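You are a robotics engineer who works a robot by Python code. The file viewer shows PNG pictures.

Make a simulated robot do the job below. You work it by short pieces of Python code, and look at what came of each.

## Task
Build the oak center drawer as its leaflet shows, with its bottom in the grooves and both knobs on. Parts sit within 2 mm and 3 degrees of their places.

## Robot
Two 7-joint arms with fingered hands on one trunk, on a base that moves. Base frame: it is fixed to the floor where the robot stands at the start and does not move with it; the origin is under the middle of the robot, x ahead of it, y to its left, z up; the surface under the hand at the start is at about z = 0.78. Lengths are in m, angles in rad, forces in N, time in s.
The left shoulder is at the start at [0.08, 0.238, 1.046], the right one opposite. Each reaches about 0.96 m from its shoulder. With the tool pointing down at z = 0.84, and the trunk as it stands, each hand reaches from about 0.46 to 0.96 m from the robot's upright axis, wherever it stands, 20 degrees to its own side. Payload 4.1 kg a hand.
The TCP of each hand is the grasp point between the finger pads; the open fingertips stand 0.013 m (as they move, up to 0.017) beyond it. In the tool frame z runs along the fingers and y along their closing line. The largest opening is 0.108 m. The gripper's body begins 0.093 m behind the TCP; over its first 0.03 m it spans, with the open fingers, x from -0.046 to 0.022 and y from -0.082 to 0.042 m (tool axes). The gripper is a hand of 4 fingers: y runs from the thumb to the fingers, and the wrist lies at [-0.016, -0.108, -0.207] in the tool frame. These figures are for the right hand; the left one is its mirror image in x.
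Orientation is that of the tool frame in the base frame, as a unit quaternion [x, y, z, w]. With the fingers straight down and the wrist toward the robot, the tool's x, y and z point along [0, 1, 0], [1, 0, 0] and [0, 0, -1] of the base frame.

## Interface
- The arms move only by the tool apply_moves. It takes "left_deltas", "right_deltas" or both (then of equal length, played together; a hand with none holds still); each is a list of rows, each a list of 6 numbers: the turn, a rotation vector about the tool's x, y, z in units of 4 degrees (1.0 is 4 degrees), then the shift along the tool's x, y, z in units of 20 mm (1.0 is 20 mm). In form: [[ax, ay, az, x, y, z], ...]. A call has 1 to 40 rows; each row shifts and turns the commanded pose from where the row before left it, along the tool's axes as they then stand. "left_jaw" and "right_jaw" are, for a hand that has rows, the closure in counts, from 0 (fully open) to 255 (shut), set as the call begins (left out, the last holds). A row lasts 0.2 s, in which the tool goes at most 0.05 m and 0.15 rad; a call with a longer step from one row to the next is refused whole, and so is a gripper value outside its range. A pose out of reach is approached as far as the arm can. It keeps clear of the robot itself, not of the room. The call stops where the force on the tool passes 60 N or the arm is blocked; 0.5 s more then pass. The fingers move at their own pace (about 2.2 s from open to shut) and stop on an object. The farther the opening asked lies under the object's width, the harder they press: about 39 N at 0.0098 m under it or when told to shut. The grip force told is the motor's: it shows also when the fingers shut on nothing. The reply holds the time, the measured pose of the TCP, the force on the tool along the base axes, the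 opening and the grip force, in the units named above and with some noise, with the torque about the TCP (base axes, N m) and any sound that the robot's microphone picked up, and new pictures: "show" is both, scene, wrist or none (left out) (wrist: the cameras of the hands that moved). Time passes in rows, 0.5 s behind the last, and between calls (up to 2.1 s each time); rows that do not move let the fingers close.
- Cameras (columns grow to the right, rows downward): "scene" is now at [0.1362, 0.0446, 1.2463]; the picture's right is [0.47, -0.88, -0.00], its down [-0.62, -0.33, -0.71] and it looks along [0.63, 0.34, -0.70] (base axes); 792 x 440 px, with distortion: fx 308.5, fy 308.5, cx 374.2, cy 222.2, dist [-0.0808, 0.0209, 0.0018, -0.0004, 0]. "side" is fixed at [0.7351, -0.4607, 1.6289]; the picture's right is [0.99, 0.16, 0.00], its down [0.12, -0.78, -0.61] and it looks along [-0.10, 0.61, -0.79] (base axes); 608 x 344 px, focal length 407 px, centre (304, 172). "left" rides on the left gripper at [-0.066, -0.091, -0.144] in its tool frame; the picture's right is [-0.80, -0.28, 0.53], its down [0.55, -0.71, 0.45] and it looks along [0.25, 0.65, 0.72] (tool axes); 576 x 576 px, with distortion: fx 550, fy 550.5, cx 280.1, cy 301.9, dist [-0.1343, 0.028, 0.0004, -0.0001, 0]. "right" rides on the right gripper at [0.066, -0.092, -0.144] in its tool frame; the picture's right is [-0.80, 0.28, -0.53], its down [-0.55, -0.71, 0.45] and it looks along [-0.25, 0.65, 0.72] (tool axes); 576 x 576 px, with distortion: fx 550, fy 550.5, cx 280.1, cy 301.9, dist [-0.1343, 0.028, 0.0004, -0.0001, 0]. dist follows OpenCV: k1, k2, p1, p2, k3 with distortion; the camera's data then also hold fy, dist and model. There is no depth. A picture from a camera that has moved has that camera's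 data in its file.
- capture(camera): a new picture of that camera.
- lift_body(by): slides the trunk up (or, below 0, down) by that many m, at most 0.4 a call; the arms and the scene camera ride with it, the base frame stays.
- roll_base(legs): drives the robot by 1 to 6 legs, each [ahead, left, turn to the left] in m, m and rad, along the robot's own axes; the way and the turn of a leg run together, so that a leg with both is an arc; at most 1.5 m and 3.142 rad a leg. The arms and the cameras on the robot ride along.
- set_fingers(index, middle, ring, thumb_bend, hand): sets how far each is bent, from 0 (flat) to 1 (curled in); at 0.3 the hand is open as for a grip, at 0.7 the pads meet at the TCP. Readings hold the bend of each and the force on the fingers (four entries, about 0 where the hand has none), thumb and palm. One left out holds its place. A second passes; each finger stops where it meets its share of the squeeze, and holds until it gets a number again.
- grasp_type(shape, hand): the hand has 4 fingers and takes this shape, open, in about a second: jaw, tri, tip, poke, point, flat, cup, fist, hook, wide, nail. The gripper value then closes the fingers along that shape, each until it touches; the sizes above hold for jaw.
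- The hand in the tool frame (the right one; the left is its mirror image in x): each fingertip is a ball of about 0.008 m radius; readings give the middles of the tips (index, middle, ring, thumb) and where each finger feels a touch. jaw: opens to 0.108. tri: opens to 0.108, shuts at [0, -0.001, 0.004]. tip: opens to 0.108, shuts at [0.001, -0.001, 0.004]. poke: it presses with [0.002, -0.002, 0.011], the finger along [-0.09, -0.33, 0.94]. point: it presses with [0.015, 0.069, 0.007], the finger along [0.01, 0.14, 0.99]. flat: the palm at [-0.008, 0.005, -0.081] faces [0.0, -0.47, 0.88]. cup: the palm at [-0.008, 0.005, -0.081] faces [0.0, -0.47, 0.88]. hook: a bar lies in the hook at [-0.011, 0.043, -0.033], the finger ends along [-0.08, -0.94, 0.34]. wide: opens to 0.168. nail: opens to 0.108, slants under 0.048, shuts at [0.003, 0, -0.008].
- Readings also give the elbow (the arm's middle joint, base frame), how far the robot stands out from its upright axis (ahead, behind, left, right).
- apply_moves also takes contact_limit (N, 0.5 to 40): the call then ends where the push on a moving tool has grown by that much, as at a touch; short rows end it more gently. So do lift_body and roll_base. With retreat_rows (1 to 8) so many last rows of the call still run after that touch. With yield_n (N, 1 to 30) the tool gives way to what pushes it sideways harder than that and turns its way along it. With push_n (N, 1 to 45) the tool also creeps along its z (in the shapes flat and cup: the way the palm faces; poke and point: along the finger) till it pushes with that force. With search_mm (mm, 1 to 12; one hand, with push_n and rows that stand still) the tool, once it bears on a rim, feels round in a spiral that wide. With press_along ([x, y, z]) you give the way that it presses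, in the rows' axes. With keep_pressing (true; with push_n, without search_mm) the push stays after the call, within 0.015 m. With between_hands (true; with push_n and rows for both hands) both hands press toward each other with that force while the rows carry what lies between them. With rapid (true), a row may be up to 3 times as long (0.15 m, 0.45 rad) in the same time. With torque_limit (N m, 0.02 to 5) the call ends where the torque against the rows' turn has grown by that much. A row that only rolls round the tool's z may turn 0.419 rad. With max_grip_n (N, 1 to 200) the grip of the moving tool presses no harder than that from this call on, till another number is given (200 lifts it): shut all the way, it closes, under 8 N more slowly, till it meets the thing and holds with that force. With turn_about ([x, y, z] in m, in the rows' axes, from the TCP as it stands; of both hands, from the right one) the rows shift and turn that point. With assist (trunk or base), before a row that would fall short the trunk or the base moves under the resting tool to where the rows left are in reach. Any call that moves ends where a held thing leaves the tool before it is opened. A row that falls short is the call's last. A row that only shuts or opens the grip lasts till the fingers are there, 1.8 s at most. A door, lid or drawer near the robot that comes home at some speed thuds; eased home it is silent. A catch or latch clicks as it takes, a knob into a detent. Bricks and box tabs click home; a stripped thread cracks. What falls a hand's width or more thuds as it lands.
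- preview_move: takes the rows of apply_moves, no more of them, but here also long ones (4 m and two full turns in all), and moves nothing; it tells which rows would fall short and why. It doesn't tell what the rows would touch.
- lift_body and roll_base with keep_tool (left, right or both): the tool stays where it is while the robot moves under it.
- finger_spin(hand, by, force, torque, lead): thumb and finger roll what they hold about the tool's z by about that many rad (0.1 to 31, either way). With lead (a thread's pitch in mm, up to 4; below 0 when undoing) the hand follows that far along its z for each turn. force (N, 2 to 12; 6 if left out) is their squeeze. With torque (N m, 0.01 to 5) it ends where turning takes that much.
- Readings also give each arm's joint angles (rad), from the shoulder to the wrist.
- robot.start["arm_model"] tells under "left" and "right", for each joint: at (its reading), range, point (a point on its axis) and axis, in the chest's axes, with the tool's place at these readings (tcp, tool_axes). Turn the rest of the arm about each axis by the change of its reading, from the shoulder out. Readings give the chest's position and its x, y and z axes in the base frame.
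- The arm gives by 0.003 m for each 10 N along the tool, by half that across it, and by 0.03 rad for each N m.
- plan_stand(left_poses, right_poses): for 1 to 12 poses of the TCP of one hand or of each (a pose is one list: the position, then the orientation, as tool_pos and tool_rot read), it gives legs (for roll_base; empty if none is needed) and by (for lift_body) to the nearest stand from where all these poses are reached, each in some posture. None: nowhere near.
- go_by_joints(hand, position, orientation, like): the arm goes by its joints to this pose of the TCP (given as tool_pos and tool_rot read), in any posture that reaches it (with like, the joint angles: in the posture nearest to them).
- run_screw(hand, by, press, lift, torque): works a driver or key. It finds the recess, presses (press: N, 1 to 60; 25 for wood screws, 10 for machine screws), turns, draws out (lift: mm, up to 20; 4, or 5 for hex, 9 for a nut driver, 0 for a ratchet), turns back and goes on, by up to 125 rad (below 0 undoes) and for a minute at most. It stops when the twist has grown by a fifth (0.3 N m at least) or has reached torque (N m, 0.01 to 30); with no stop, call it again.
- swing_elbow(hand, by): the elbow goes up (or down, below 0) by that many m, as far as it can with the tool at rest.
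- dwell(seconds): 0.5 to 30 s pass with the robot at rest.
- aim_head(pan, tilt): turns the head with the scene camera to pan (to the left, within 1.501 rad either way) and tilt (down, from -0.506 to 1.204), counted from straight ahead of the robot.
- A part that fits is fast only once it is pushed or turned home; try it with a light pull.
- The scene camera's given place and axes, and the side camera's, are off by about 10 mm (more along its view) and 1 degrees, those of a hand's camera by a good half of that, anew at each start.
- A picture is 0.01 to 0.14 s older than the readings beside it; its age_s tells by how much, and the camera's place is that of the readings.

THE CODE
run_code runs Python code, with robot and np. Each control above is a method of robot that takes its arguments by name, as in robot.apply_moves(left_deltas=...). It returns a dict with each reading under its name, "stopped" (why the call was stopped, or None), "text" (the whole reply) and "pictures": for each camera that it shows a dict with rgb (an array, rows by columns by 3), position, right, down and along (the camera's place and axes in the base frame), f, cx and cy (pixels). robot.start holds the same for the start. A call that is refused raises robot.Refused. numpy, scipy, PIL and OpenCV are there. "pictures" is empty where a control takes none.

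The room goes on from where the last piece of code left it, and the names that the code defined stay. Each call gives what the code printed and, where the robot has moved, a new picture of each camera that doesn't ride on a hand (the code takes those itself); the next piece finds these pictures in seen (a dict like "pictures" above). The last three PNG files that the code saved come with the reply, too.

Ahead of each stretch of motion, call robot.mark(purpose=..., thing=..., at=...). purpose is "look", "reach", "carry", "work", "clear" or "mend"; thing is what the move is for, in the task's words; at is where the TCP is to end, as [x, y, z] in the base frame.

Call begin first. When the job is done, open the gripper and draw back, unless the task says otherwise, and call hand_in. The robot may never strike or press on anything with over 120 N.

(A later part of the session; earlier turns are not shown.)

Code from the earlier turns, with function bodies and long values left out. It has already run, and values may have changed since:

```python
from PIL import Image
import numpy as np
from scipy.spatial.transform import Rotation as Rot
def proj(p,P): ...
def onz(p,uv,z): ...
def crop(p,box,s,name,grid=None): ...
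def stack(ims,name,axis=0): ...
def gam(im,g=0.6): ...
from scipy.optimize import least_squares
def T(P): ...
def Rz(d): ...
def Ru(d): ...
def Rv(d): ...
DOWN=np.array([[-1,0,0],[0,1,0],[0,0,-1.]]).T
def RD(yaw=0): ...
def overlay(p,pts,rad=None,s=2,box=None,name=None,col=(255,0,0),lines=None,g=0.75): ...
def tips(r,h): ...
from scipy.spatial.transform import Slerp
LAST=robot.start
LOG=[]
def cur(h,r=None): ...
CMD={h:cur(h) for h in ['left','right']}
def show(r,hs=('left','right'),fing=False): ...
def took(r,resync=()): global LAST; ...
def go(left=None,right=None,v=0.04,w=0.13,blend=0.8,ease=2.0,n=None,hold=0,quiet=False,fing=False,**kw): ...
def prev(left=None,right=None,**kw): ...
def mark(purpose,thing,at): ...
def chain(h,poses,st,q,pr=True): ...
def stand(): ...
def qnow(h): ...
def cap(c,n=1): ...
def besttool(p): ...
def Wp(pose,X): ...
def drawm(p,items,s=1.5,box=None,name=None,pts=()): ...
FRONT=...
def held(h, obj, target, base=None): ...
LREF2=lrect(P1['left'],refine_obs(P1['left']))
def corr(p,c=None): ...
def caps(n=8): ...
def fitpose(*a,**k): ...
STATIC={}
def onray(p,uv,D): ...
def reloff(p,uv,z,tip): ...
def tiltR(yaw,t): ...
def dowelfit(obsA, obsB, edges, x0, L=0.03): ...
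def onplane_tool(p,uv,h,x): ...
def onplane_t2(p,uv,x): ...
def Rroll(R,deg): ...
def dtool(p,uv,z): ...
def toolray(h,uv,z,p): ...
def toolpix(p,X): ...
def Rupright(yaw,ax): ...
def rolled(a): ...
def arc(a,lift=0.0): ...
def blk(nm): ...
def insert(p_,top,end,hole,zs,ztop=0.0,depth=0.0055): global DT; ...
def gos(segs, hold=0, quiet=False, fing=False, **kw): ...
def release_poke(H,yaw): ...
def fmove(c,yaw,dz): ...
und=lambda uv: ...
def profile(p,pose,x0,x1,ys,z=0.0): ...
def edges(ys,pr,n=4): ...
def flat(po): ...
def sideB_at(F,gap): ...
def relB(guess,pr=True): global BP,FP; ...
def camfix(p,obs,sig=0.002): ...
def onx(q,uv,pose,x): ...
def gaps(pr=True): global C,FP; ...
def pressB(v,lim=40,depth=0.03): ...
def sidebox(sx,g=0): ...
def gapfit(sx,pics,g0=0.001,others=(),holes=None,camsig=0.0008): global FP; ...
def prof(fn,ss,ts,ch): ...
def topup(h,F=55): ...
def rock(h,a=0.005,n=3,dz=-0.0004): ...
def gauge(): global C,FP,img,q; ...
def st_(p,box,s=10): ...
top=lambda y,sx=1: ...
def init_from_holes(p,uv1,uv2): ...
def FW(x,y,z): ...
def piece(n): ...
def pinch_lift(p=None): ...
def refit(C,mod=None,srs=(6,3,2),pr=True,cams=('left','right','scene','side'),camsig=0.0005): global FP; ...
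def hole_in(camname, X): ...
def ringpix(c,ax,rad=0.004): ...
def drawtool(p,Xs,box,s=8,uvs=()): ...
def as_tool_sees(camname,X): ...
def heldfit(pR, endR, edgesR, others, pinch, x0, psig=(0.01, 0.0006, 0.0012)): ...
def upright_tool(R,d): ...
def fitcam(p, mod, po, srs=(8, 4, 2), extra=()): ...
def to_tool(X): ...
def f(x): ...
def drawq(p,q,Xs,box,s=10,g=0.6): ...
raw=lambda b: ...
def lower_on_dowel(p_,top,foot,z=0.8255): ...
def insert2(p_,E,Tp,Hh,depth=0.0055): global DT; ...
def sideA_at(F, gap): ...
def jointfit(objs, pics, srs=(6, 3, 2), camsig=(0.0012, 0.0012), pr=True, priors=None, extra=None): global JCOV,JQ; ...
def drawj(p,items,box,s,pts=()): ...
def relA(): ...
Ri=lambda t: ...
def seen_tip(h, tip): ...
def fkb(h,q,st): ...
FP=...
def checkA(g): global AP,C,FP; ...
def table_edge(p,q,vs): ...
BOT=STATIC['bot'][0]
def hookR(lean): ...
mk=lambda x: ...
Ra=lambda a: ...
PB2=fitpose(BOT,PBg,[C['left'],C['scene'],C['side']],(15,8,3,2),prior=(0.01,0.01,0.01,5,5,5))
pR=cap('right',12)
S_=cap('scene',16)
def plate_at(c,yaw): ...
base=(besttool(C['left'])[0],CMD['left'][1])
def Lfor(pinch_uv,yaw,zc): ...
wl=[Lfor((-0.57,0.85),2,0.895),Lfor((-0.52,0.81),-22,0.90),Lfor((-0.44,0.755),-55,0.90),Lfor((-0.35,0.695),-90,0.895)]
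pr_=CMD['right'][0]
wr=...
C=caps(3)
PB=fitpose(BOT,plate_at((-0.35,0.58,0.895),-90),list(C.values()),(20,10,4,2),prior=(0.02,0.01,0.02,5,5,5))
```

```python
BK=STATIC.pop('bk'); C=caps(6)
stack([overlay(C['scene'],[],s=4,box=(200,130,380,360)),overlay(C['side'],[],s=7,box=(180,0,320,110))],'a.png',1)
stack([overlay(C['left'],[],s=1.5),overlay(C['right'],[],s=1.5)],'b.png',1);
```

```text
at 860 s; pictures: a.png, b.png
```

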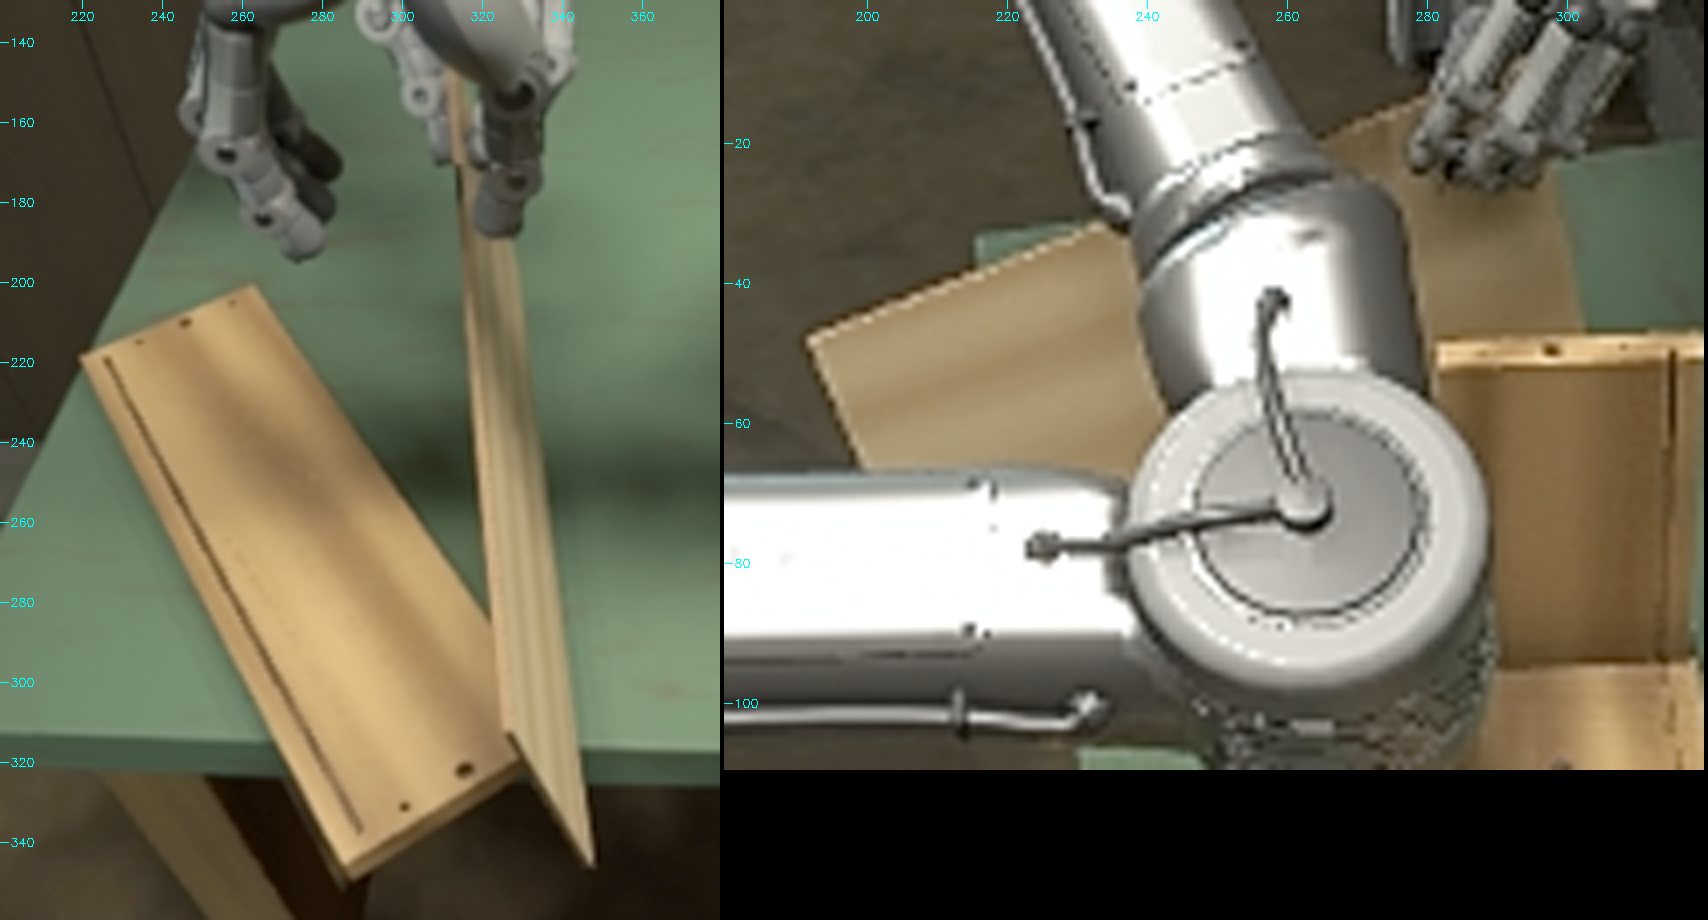

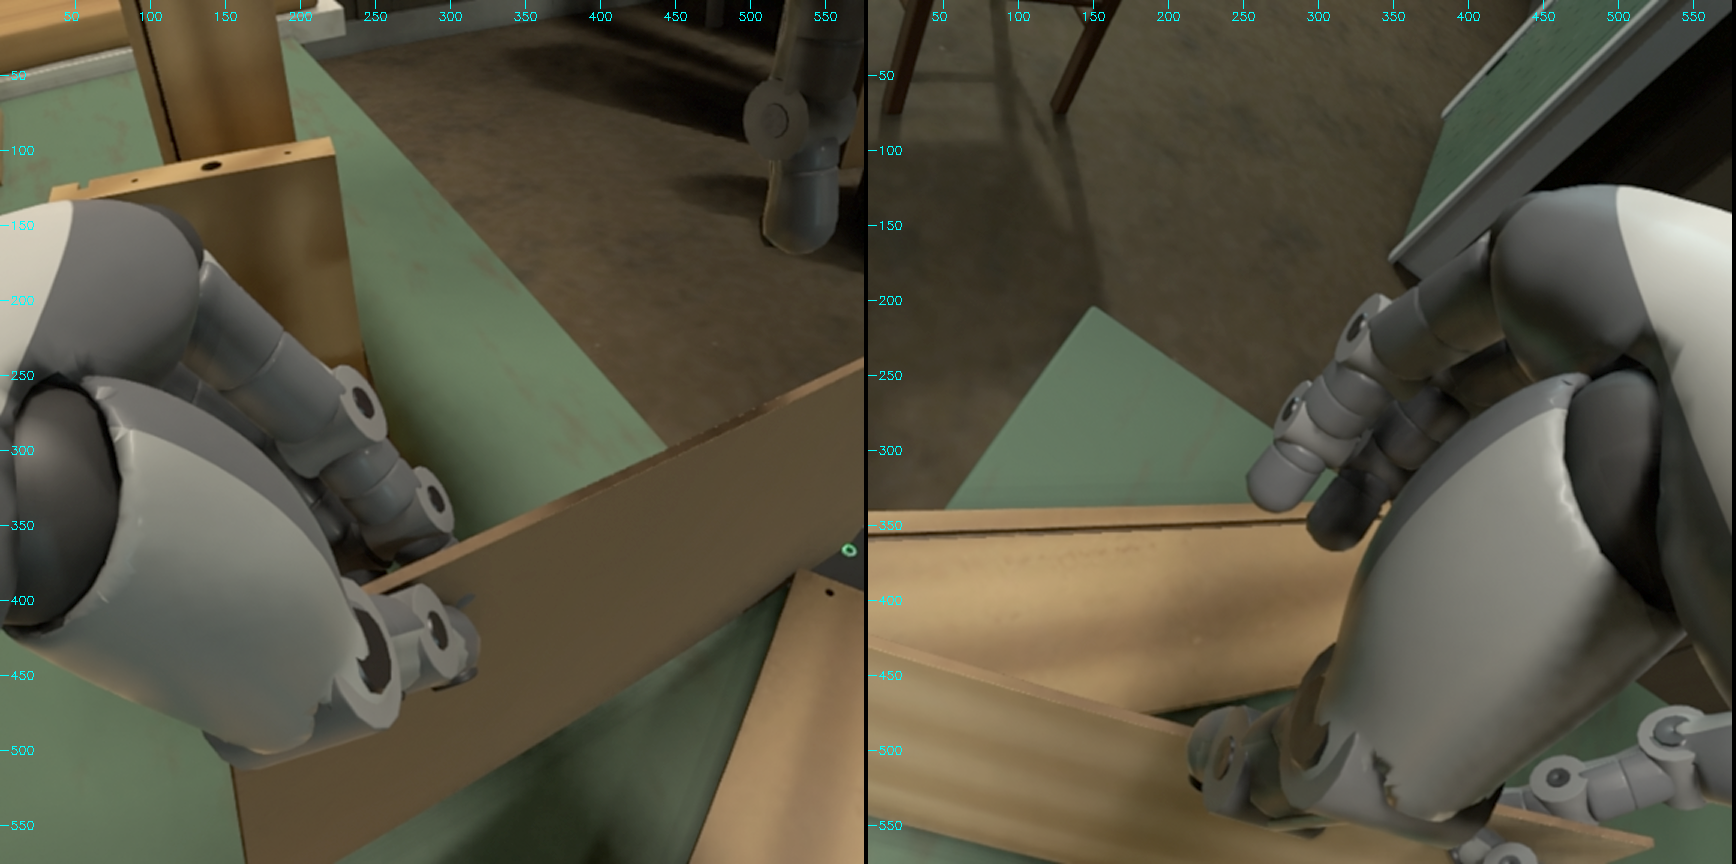

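```python
def pnp(po,obs,pr=True):
    mk=lambda x:(po[0]+x[:3],Rot.from_rotvec(x[3:]).as_matrix()@po[1])
    s=least_squares(lambda x:np.concatenate([proj(corr(p),Wp(mk(x),X))[0]-uv for p,X,uv in obs]+[x*0.5]),np.zeros(6),x_scale=[1e-3]*3+[1e-2]*3)
    if pr: print(s.fun[:-6].round(1))
    return mk(s.x)
a_,b_=0.1606,0.0806
PB=pnp(plate_at((-0.33,0.59,0.87),-85),[(C['scene'],(a_,-b_,0),(326.8,312.5)),(C['side'],(a_,-b_,0),(191.5,48.3)),(C['scene'],(a_,b_,0),(347.8,346)),(C['right'],(-a_,-b_,0),(522,563))])
PB=fitpose(BOT,PB,list(C.values()),(8,4,2),prior=(0.005,0.005,0.005,3,3,3))
print([T(Wp(PB,(x,y,0))).round(4) for x in (-a_,a_) for y in (-b_,b_)])
cs_=[T(onz(corr(C['scene']),uv,0.7953)[0]) for uv in [(219.5,218.5),(262.5,200.7),(285.5,346)]]; print(cs_)
dx=(cs_[2]-cs_[0]); BKP=((cs_[1]+cs_[2])/2,Rz(np.degrees(np.arctan2(dx[1],dx[0]))))
BKP=fitpose(BK[0],BKP,[C['scene'],C['left'],C['right']],(6,3,2),prior=(0.003,0.003,0.0003,0.2,0.2,2))
refit(C,{'boxes':FRONT['boxes']+[sidebox(1,0),sidebox(-1,0)],'holes':{}})
stack([drawm(C['left'],[(BOT,PB),(BK[0],BKP)],s=1.1),drawm(C['right'],[(BOT,PB),(BK[0],BKP)],s=1.1),drawm(C['scene'],[(BOT,PB),(BK[0],BKP)],s=3,box=(200,130,380,360))],'a.png',1);
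```

```text
[-0.1 -0.1  0.3  0.2  0.1  0.4  0.1 -0. ]
fit [-0.3239  0.5926  0.8751] rot [-63.95  61.78 -57.52] sd [0.33 0.55 0.41] [0.08 0.04 0.03]
    left 83 edge mad 0.25 holes  cam [ 0.8 -0.1 -0.1]
    right 54 edge mad 0.25 holes  cam [-0.2  0.1  0.2]
    scene 28 edge mad 0.16 holes  cam [-0.  -0.1 -0. ]
    side 4 edge mad 0.05 holes  cam [-0. -0. -0.]
[array([-0.3605,  0.7357,  0.9774]), array([-0.3486,  0.7615,  0.8187]), array([-0.2992,  0.4238,  0.9314]), array([-0.2874,  0.4495,  0.7727])]
[array([-0.5849,  0.7125,  0.7953]), array([-0.505 ,  0.7715,  0.7953]), array([-0.3809,  0.4384,  0.7953])]
fit [-0.443   0.6049  0.7951] rot [  0.05   0.05 -53.29] sd [0.31 0.32 0.3 ] [0.16 0.17 0.09]
    scene 28 edge mad 0.09 holes [[-0.2, 0.2], [2.2, -1.6], [-0.2, 0.1]] cam [-0.1 -0.1 -0. ]
    left 5 edge mad 0.03 holes [[-0.1, -0.1]] cam [0.4 0.1 0.1]
    right 42 edge mad 0.12 holes  cam [0.  0.1 0.2]
FP [-0.0066  0.6714  0.824 ] yaw 170.70 roll 0.52 pitch -0.19 [('left', 87, 0), ('right', 0, 0), ('scene', 129, 0), ('side', 49, 0)]
at 860 s; pictures: a.png
```

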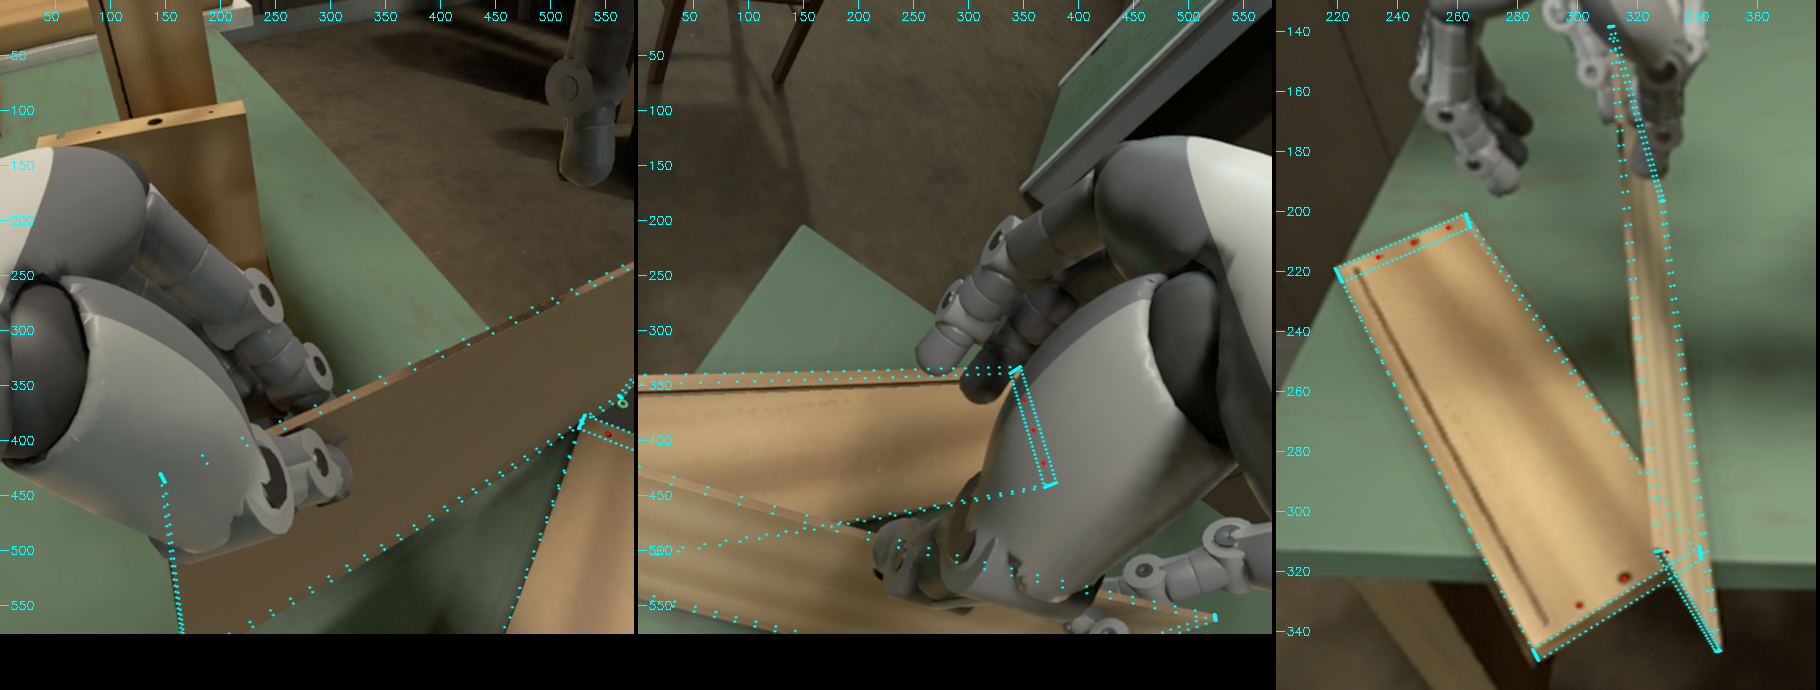

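```python
Rg=PB[1]@np.array([[1,0,0],[0,0,1],[0,-1,0.]]); print(Rg.round(2),np.linalg.det(Rg))
g=T(Wp(PB,(0,-b_+0.021,-0.0015))); off=CMD['right'][0]-besttool(C['right'])[0]; print(g,off)
g=g+off*0.6
mark('reach','bottom',g)
r=go(right=[(g-0.036*Rg[:,2],Rg),g],v=0.012,w=0.08,ease=1.5,blend=0.4,contact_limit=4,right_jaw=160)
if not r['stopped']:
    r=go(right=[g],n=7,ease=0,right_jaw=255,max_grip_n=39,fing=True); show(r,['left'])
C=caps(3)
PB=fitpose(BOT,PB,list(C.values()),(12,6,2),prior=(0.005,0.005,0.005,3,3,3))
tp,tR=besttool(C['right']); print('plate in right tool',tR.T@(PB[0]-tp),np.degrees(Rot.from_matrix(tR.T@PB[1]@np.array([[1,0,0],[0,0,1],[0,-1,0.]])).as_rotvec()))
stack([drawm(C['left'],[(BOT,PB)],s=1.1),drawm(C['right'],[(BOT,PB)],s=1.1)],'a.png',1);
```

```text
[[ 0.19 -0.98  0.07]
 [-0.97 -0.18  0.16]
 [-0.14 -0.1  -0.98]] 0.9999999999999999
[-0.3298  0.5829  0.9336] [-0.      0.0029  0.0044]
right p [-0.3295  0.5841  0.933 ] d(mm) [ 0.3 -0.5 -3.2] dR [0.  0.1 0.2] F [-0.7 -0.2  1.4] M [ 0.01 -0.04 -0.01] w 0.0385 g 0.0
  | left_touch: [[-0.009, 0.0033, 0.0034], [0.0078, 0.0003, 0.0065], [0.0265, -0.0058, 0.0014], [0.0009, -0.0022, 0.0003]] | right joints allow a turn about the tool's z of: [2.618, -3.142] | stops so far: 4, the hardest at 68 N
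right p [-0.3295  0.5838  0.9325] d(mm) [ 0.3 -0.8 -3.7] dR [0.  0.1 0.4] F [-2.6  0.9 -0.2] M [0.02 0.07 0.1 ] w 0.0 g 39.1
   ff [23.5, 8.7, 5.9, 0.0, 35.7, 0.0] tips [[0.0085, 0.0071, 0.0041], [-0.0107, 0.0078, 0.0031], [-0.028, 0.0061, 0.0003], [0.0015, -0.0046, 0.0016]] bend [0.7, 0.7, 0.7, 0.71]
  | left_mean force: [0.82, -1.69, -0.62] | left_touch: [[-0.0088, 0.003, 0.0045], [0.0104, -0.0011, 0.005], [0.026, -0.0049, 0.0011], [0.0001, -0.0023, 0.0012]] | right_mean force: [-0.64, 1.41, -0.13] | right_touch: [[0.0092, 0.0026, 0.0036], [-0.0117, 0.0024, 0.0032], [-0.0277, 0.001, -0.0008], [0.0019, 0.0001, 0.0015]] | right joints allow a turn about the tool's z of: [2.618, -3.142] | stops so far: 4, the hardest at 68 N
left p [-0.3504  0.6965  0.9483] d(mm) [-0.4  1.5 -2.7] dR [ 0.2 -0.3  0. ] F [ 1.4  0.6 -0.9] M [ 0.01 -0.08  0.16] w 0.0002 g 39.1
  | left_mean force: [0.82, -1.69, -0.62] | left_touch: [[-0.0088, 0.003, 0.0045], [0.0104, -0.0011, 0.005], [0.026, -0.0049, 0.0011], [0.0001, -0.0023, 0.0012]] | right_mean force: [-0.64, 1.41, -0.13] | right_touch: [[0.0092, 0.0026, 0.0036], [-0.0117, 0.0024, 0.0032], [-0.0277, 0.001, -0.0008], [0.0019, 0.0001, 0.0015]] | right joints allow a turn about the tool's z of: [2.618, -3.142] | stops so far: 4, the hardest at 68 N
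fit [-0.3252  0.5933  0.8753] rot [-64.09  62.53 -57.83] sd [0.29 0.54 0.3 ] [0.07 0.04 0.04]
    left 66 edge mad 0.28 holes  cam [ 1.  -0.3  0. ]
    right 81 edge mad 0.17 holes  cam [-0.1 -0.  -0. ]
    scene 22 edge mad 0.16 holes  cam [-0. -0. -0.]
    side 6 edge mad 0.15 holes  cam [0. 0. 0.]
plate in right tool [ 0.0004 -0.0004  0.0585] [-0.301   0.1217  0.8937]
at 867 s; pictures: scene, side, a.png
```

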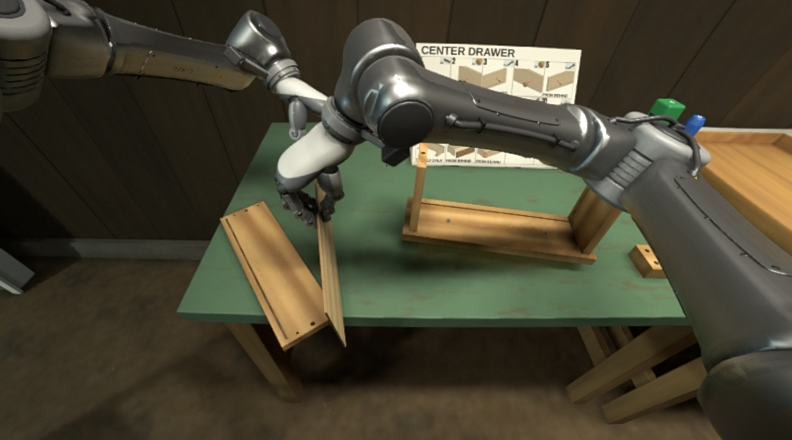

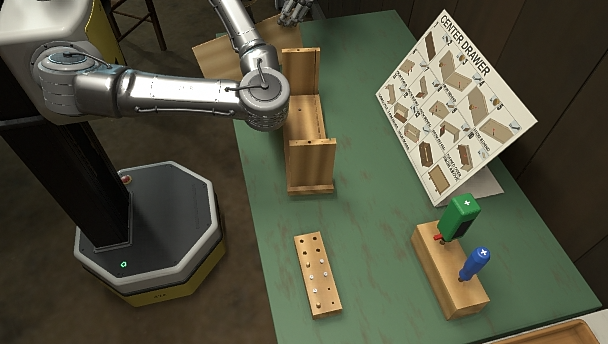

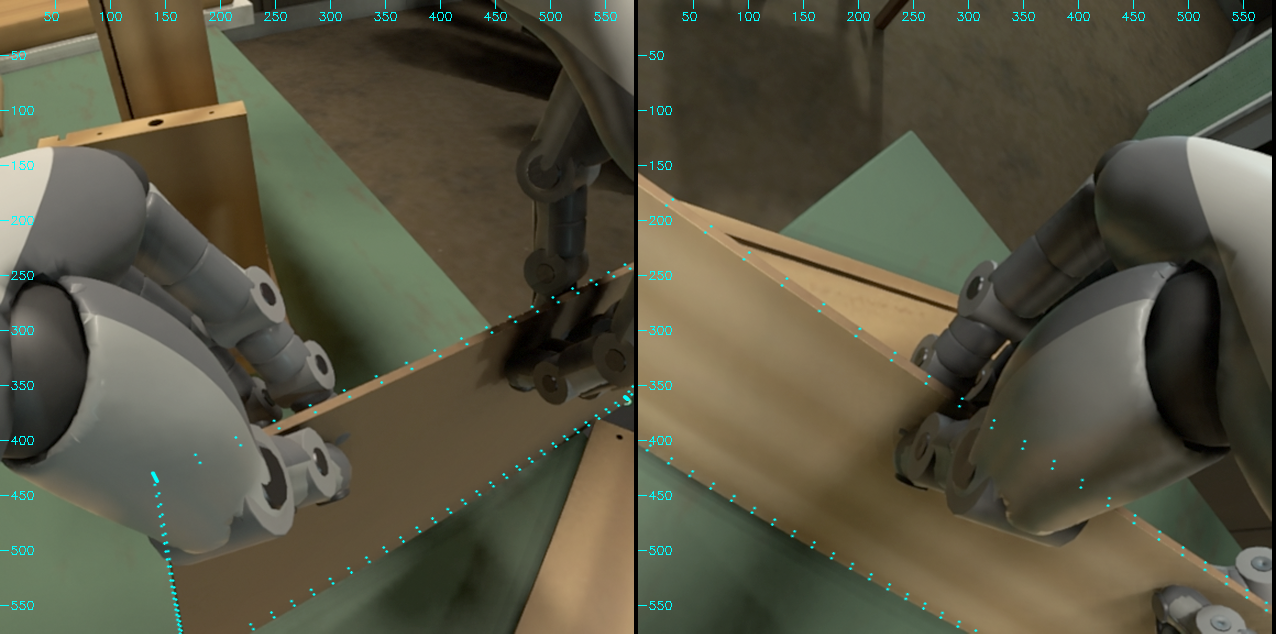

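```python
p,R=CMD['left']
mark('clear','bottom',p-0.06*R[:,2])
r=gos([dict(left=[p],n=3,ease=0),dict(left=[p-0.045*R[:,2],p-0.06*R[:,2]+[-0.06,0,0.0]],right=[CMD['right'][0]+[0.004,0,0.02]],n=5,ease=1.5)],left_jaw=150,quiet=True)
mark('carry','bottom',FW(0,-0.045,0.135))
r=took(robot.lift_body(by=0.15)); print(r['stopped'],stand())
for h in CMD: CMD[h]=cur(h)
C=caps(3); dR=cur('right')[1]@tR.T
PB=fitpose(BOT,(cur('right')[0]+dR@(PB[0]-tp),dR@PB[1]),list(C.values()),(12,6,2),prior=(0.005,0.005,0.005,3,3,3))
tp,tR=besttool(C['right']); print('plate in right tool',tR.T@(PB[0]-tp),np.degrees(Rot.from_matrix(tR.T@PB[1]@np.array([[1,0,0],[0,0,1],[0,-1,0.]])).as_rotvec()))
MA={'boxes':FRONT['boxes']+[sidebox(1,0),sidebox(-1,0)],'holes':{}}
refit(C,MA); FP=flat(FP); yF=np.degrees(np.arctan2(FP[1][1,0],FP[1][0,0]))-180
def plate_in(F,lift): return (F[0]+F[1]@np.array([0,-0.045+0.0015,0.150+b_+lift]),F[1]@np.array([[1,0,0],[0,0,1],[0,-1,0.]]))
tP=held('right',PB,plate_in(FP,0.015),base=(tp,CMD['right'][1])); print(tP)
p,R=CMD['right']; Rm=Slerp([0,1],Rot.from_matrix([R,tP[1]])); Ri=lambda t:Rm(t).as_matrix()
wr=[(p+[0.03,0.02,0.04],Ri(0.15)),(np.array([-0.17,0.66,1.16]),Ri(0.6)),(tP[0]+[-0.02,-0.005,0.012],Ri(0.97)),tP]
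RHS=Rz(yF)@Rv(-90)@Ru(1.7)@DOWN; gL=FW(0.1625+0.001,-0.006,0.105); print(gL,RHS.round(2))
pl_,Rl=CMD['left']; Rm2=Slerp([0,1],Rot.from_matrix([Rl,RHS]))
wl=[(np.array([-0.37,0.72,1.04]),Rm2(0.5).as_matrix()),(gL-0.10*RHS[:,2]+[0,0,0.01],RHS),(gL-0.045*RHS[:,2],RHS)]
prev(right=wr+[tP[0]-[0,0,0.17]]); prev(left=wl+[gL])
chain('right',[('now',)+CMD['right']]+[('w',)+w for w in wr]+[('dn',tP[0]-[0,0,0.17],tP[1])],stand(),qnow('right'))
chain('left',[('now',)+CMD['left']]+[('w',)+w for w in wl],stand(),qnow('left'));
```

```text
None (np.float64(-0.2484916949450161), np.float64(0.1034111569493498), np.float64(-0.11250755003562789), 1.218)
fit [-0.3174  0.6047  1.0509] rot [-64.86  48.66 -57.28] sd [0.5  1.2  0.46] [0.13 0.07 0.07]
    left 39 edge mad 0.56 holes  cam [0.2 0.  0.1]
    right 63 edge mad 0.29 holes  cam [-1.   0.2 -0.1]
    scene 27 edge mad 0.15 holes  cam [0. 0. 0.]
    side 2 edge mad 0.47 holes  cam [-0. -0.  0.]
plate in right tool [-0.0109 -0.0074  0.0553] [ 6.2309  3.9152 -8.5964]
FP [-0.0068  0.6711  0.824 ] yaw 170.74 roll 0.51 pitch -0.02 [('left', 64, 0), ('right', 0, 0), ('scene', 121, 0), ('side', 54, 0)]
(array([-0.013 ,  0.7195,  1.1249]), array([[-0.9494,  0.3008,  0.0899],
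       [ 0.3085,  0.947 ,  0.0895],
       [-0.0582,  0.1127, -0.9919]]))
[-0.1672  0.7034  0.9293] [[-0.    0.13  0.99]
 [ 0.    0.99 -0.13]
 [-1.    0.   -0.  ]]
23 rows: every row is in reach
right fingertips at the last pose, as now bent (base frame): [[0.659, 0.303, 0.951], [0.663, 0.288, 0.954], [0.668, 0.269, 0.957], [0.648, 0.296, 0.952]]
19 rows: every row is in reach
left fingertips at the last pose, as now bent (base frame): [[0.608, 0.436, 0.938], [0.607, 0.436, 0.92], [0.607, 0.44, 0.903], [0.549, 0.421, 0.927]]
  now          [ 1.41  0.61 -0.96  2.14  1.54 -1.3  -0.02] err 0.0000 0.0000 elbow [0.09 0.57 1.22]
  w            [ 1.54  0.78 -1.05  2.21  1.49 -1.19  0.3 ] err 0.0000 0.0000 elbow [0.13 0.55 1.29]
  w            [ 1.57  1.06 -1.18  2.37  1.14 -1.37  1.16] err 0.0000 0.0000 elbow [0.21 0.49 1.32]
  w            [ 1.6   1.21 -1.4   2.31  1.02 -1.55  1.7 ] err 0.0000 0.0001 elbow [0.25 0.45 1.34]
  w            [ 1.62  1.24 -1.48  2.3   0.99 -1.52  1.75] err 0.0000 0.0000 elbow [0.26 0.44 1.34]
  dn           [ 1.23  1.11 -1.53  2.23  0.56 -1.49  1.86] err 0.0000 0.0000 elbow [0.26 0.46 1.22]
  now          [ 1.77  0.82 -2.07  0.93 -0.13  1.67  1.82] err 0.0001 0.0001 elbow [-0.62  0.54  1.34]
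  w            [ 1.24  0.99 -1.65  1.28  0.08  1.11  2.18] err 0.0000 0.0001 elbow [-0.72  0.49  1.2 ]
  w            [ 0.57  0.78 -1.07  1.77  0.69  0.19  1.76] err 0.0000 0.0000 elbow [-0.71  0.39  0.99]
  w            [ 0.54  0.64 -1.01  1.78  0.85  0.06  1.51] err 0.0000 0.0000 elbow [-0.67  0.39  0.96]
at 873 s; pictures: scene, side
```

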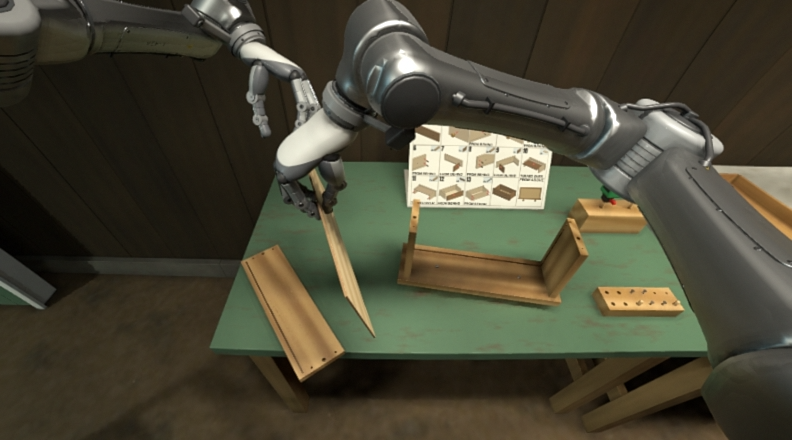

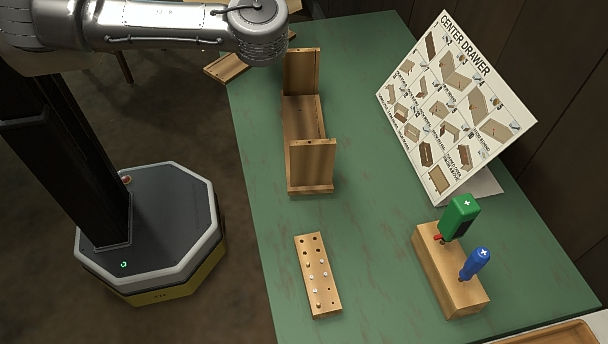

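```python
show(LOG[-2],fing=True); show(LAST,fing=True)
stack([drawm(C['left'],[(BOT,PB)],s=1.3),drawm(C['right'],[(BOT,PB)],s=1.3)],'a.png',1)
print([T(Wp(PB,(x,y,0))).round(4) for x in (-a_,a_) for y in (-b_,b_)]); print(T(tips(LAST,'left')))
```

```text
left p [-0.409   0.7281  1.0017] d(mm) [   0.9    0.1 -147.1] dR [0. 0. 0.] F [ 2.9 -0.3  0.9] M [ 0.   -0.1  -0.01] w 0.0467 g 0.1
   ff [0.1, 2.4, 0.0, 0.0, 0.0, 0.1] tips [[-0.0082, 0.0301, 0.0041], [0.0104, 0.0322, 0.0048], [0.0273, 0.0298, -0.0001], [0.0031, -0.0305, 0.0029]] bend [0.53, 0.51, 0.54, 0.53]
right p [-0.3262  0.5831  0.9538] d(mm) [   0.6   -0.9 -150. ] dR [0.1 0.1 0.1] F [-2.6  0.8 -1.8] M [-0.17 -0.13  0.34] w 0.0 g 39.3
   ff [19.3, 11.0, 9.3, 0.1, 36.7, 0.1] tips [[0.0077, 0.005, 0.004], [-0.012, 0.0082, 0.0037], [-0.0278, 0.0111, 0.0009], [0.0017, -0.0058, 0.0015]] bend [0.7, 0.7, 0.68, 0.7]
  | left_touch: [-, [0.0084, 0.0311, 0.0131], -, -] | right_touch: [[0.008, 0.0003, 0.0032], [-0.0117, 0.0035, 0.0027], [-0.0281, 0.0057, 0.0007], [0.0015, -0.0011, 0.0034]] | left joints allow a turn about the tool's z of: [0.349, -1.222] | right joints allow a turn about the tool's z of: [2.618, -3.142] | stops so far: 4, the hardest at 68 N
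left p [-0.4099  0.728   1.1488] d(mm) [0. 0. 0.] dR [0. 0. 0.] F [1.4 1.4 1.5] M [ 0.03 -0.05  0.02] w 0.0461 g 0.2
   ff [0.0, 2.3, 0.0, 0.1, 0.0, 0.1] tips [[-0.0082, 0.0301, 0.0041], [0.0097, 0.0296, 0.0045], [0.0273, 0.0298, -0.0001], [0.0031, -0.0305, 0.0029]] bend [0.53, 0.54, 0.54, 0.53]
right p [-0.3268  0.5841  1.1038] d(mm) [0. 0. 0.] dR [0. 0. 0.] F [-1.5 -1.4 -2.9] M [-0.12 -0.12  0.35] w 0.0 g 38.9
   ff [18.3, 9.6, 10.3, 0.1, 35.6, 0.0] tips [[0.0077, 0.005, 0.004], [-0.0088, 0.0079, 0.0036], [-0.0278, 0.0111, 0.0009], [0.0017, -0.0058, 0.0015]] bend [0.71, 0.7, 0.67, 0.7]
  | left_touch: [-, [0.0116, 0.0266, 0.0127], -, -] | right_touch: [[0.0079, 0.0008, 0.0028], [-0.0093, 0.003, 0.0035], [-0.028, 0.0061, -0.0001], [0.0025, -0.0014, 0.0024]] | stops so far: 4, the hardest at 68 N
[array([-0.387 ,  0.7464,  1.1367]), array([-0.3551,  0.7654,  0.9798]), array([-0.2796,  0.444 ,  1.1219]), array([-0.2477,  0.463 ,  0.9651])]
[[-0.381   0.7159  1.1509]
 [-0.3795  0.7311  1.1415]
 [-0.3773  0.7484  1.1365]
 [-0.4399  0.7323  1.1433]]
at 873 s; pictures: a.png
```

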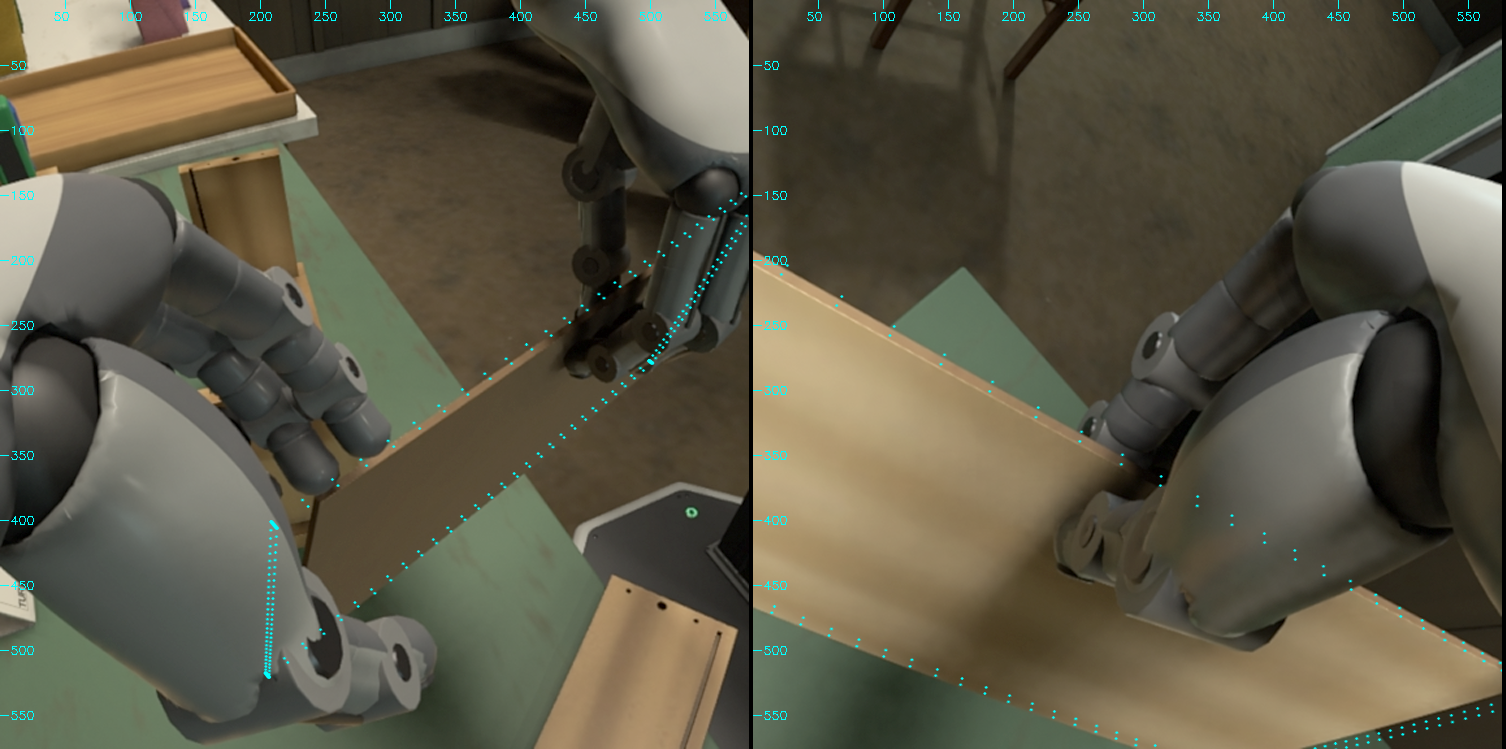

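```python
import inspect
C=caps(6)
for h in('left','right'):
    p,R=cur(h); print(h,p.round(4)); print(R.round(3)); print('CMD',CMD[h][0].round(4)); print('tips',T(tips(LAST,h)).round(4))
print(LAST['text'])
stack([gam(C['scene']['rgb'],0.8),gam(C['side']['rgb'],0.8)],'a.png')
stack([gam(C['left']['rgb'],0.8),gam(C['right']['rgb'],0.8)],'b.png',1)
print(BOT['boxes'],a_,b_)
print(PB)
```

```text
left [-0.4099  0.728   1.1488]
[[ 0.111  0.994 -0.01 ]
 [ 0.856 -0.101 -0.507]
 [-0.505  0.048 -0.862]]
CMD [-0.4099  0.728   1.1488]
tips [[-0.381   0.7159  1.1509]
 [-0.3795  0.7311  1.1415]
 [-0.3773  0.7484  1.1365]
 [-0.4399  0.7323  1.1433]]
right [-0.3268  0.5841  1.1038]
[[ 0.202 -0.976  0.076]
 [-0.97  -0.188  0.154]
 [-0.136 -0.105 -0.985]]
CMD [-0.3268  0.5841  1.1038]
tips [[-0.3298  0.5763  1.0983]
 [-0.336   0.5917  1.1006]
 [-0.3432  0.6091  1.1055]
 [-0.3207  0.5837  1.1027]]
t: 873.0
left_tool_pos: [0.5058, 0.665, 1.1488]
left_tool_rot: [0.954, 0.141, -0.255, 0.063]
left_ft_force: [1.8, -0.7, 1.5]
left_ft_torque: [-0.03, -0.05, 0.02]
left_grip_width: 0.0461
left_grasp_force: 0.2
left_shape: jaw
left_bend: [0.53, 0.54, 0.54, 0.53]
left_finger forces: [0.0, 2.3, 0.0, 0.1, 0.0, 0.1]
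left_fingertips: [[-0.0082, 0.0301, 0.0041], [0.0097, 0.0296, 0.0045], [0.0273, 0.0298, -0.0001], [0.0031, -0.0305, 0.0029]]
left_touch: [-, [0.0116, 0.0266, 0.0127], -, -]
left_joint angles: [1.808, 0.826, -2.124, 0.965, -0.089, 1.653, 1.799]
left_elbow: [0.2442, 0.7762, 1.3573]
right_tool_pos: [0.4066, 0.5316, 1.1038]
right_tool_rot: [-0.297, 0.951, -0.03, 0.081]
right_ft_force: [-1.9, 0.8, -2.9]
right_ft_torque: [-0.16, 0.06, 0.35]
right_grip_width: 0.0
right_grasp_force: 38.9
right_shape: jaw
right_bend: [0.71, 0.7, 0.67, 0.7]
right_finger forces: [18.3, 9.6, 10.3, 0.1, 35.6, 0.0]
right_fingertips: [[0.0077, 0.005, 0.004], [-0.0088, 0.0079, 0.0036], [-0.0278, 0.0111, 0.0009], [0.0017, -0.0058, 0.0015]]
right_touch: [[0.0079, 0.0008, 0.0028], [-0.0093, 0.003, 0.0035], [-0.028, 0.0061, -0.0001], [0.0025, -0.0014, 0.0024]]
right_joint angles: [1.398, 0.609, -0.944, 2.155, 1.532, -1.311, -0.007]
right_elbow: [0.5526, 0.1421, 1.2217]
trunk travel left (down, up): [-0.726, 0.214]
robot x, y, heading: [-0.0032, 0.2638, 0.403]
stands out: [0.807, 0.289, 0.454, 0.406]
chest position: [0.001, 0.2711, 1.218]
chest axes: [[0.9188, 0.3947, -0.0054], [-0.3947, 0.9188, -0.0007], [0.0047, 0.0028, 1.0]]
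head pan, tilt: [0.002, 0.801]
stops so far: 4, the hardest at 68 N
[((np.float64(-0.1605873093524083), np.float64(-0.08056077613177756), np.float64(-0.0025732627683705545)), (np.float64(0.1605873093524083), np.float64(0.08056077613177756), 0))] 0.1606 0.0806
(array([-0.3174,  0.6047,  1.0509]), array([[ 0.3344,  0.1975,  0.9215],
       [-0.9413,  0.1177,  0.3163],
       [-0.046 , -0.9732,  0.2253]]))
at 873 s; pictures: a.png, b.png
```

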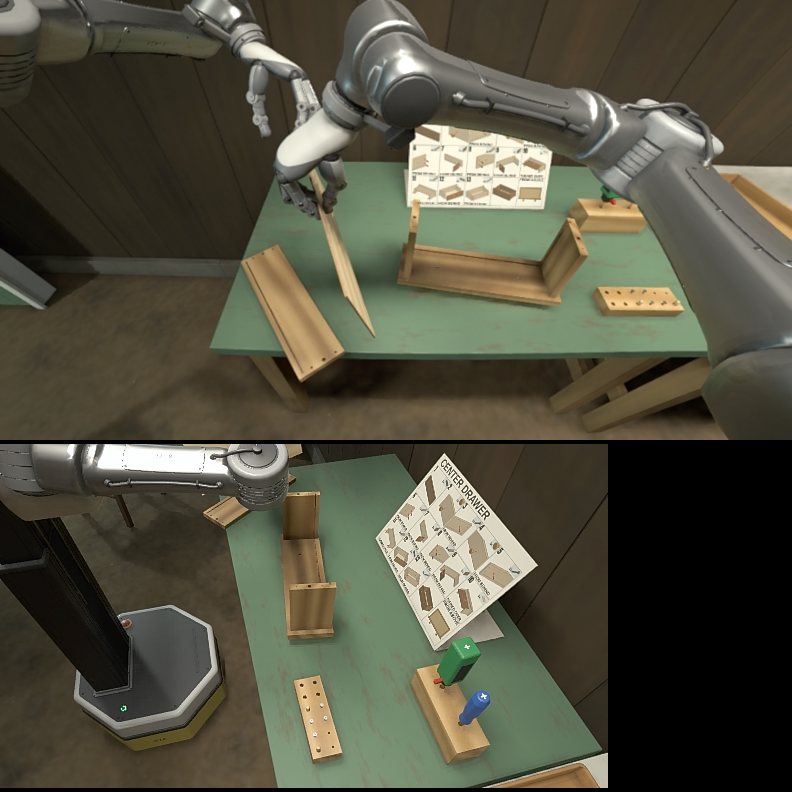

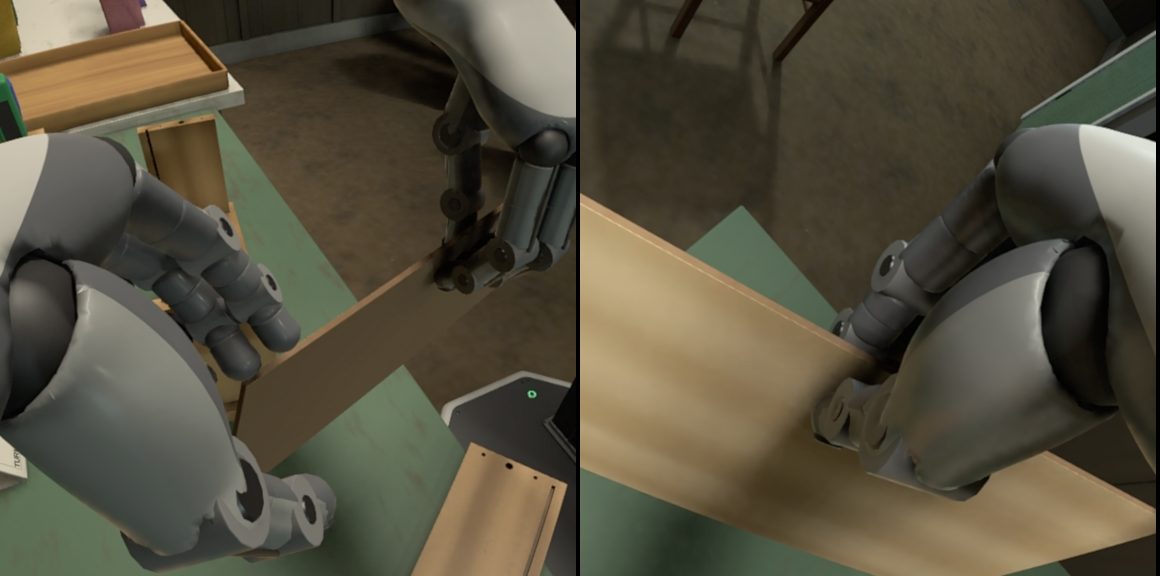

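```python
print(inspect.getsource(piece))
import builtins
n=None
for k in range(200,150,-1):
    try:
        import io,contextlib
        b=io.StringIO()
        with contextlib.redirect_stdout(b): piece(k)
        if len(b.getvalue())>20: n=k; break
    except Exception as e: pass
print(n)
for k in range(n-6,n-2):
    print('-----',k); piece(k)
```

```text
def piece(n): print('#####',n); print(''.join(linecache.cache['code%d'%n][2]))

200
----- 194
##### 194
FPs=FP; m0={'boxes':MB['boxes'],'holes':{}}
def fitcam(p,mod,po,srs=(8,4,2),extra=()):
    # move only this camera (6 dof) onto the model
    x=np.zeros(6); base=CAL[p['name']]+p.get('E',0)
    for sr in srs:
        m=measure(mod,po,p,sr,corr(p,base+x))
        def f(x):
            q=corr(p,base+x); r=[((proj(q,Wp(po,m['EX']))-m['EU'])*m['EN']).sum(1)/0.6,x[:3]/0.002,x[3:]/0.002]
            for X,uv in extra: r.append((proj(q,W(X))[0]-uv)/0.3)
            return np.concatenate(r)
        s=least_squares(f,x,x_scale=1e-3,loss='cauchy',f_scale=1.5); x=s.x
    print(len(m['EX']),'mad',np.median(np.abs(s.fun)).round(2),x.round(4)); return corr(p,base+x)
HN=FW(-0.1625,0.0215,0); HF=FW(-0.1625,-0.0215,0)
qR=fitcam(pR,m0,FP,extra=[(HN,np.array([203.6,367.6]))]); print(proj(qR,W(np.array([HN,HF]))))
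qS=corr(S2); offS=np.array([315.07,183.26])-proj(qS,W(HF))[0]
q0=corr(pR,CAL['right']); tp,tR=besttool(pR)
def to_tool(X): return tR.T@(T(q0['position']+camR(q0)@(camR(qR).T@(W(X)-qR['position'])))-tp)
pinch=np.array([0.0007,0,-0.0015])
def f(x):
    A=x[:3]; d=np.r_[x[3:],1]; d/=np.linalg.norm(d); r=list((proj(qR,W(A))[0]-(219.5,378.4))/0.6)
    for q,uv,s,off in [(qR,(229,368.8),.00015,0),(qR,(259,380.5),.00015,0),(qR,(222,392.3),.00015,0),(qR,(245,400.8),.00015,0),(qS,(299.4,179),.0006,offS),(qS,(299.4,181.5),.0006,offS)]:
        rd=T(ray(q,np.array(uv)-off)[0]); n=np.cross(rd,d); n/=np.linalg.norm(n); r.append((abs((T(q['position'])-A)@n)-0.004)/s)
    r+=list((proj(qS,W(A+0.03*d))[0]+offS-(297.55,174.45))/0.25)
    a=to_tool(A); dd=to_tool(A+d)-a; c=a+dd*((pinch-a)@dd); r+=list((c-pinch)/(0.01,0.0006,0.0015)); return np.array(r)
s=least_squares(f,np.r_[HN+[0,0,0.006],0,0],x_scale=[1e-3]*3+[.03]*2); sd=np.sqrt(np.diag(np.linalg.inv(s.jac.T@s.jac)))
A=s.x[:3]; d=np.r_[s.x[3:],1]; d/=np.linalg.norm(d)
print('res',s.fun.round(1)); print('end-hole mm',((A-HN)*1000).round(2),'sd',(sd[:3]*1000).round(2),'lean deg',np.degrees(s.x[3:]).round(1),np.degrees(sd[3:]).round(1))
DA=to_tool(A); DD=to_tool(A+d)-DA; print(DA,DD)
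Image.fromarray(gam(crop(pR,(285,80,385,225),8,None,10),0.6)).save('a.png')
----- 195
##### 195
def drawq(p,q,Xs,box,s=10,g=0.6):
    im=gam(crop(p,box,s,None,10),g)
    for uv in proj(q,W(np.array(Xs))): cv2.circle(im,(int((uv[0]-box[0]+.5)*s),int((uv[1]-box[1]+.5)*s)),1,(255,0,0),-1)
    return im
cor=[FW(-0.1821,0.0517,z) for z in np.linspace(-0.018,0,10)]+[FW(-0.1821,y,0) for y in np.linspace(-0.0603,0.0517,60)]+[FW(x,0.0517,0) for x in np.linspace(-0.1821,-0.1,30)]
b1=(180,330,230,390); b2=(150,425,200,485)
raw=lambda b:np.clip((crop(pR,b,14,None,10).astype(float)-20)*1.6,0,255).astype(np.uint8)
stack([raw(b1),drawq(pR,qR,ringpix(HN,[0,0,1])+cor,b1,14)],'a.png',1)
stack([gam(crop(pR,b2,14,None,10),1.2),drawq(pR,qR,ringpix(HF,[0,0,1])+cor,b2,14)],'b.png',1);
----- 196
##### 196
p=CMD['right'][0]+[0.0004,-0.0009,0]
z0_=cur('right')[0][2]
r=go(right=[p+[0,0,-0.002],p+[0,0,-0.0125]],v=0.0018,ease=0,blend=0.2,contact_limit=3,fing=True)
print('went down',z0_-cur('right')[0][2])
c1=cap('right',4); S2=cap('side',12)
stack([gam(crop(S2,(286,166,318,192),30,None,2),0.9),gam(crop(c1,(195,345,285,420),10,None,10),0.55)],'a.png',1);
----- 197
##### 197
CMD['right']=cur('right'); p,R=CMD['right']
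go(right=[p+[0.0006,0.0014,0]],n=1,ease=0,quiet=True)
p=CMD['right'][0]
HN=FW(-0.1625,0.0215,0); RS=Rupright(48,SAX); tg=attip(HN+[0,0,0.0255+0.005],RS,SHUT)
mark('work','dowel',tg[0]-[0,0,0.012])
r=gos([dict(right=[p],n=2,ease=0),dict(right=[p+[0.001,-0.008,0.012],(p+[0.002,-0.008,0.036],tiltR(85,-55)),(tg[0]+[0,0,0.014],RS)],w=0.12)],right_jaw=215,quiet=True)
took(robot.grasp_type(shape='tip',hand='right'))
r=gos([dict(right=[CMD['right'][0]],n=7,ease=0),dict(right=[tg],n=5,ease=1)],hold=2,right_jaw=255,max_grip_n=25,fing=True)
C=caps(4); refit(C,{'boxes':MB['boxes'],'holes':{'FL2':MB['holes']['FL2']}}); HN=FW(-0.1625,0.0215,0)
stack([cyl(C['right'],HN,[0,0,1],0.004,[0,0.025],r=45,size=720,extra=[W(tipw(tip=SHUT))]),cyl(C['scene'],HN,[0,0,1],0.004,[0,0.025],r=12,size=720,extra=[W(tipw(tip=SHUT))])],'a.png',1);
at 873 s; pictures: none, as the robot has not moved
```

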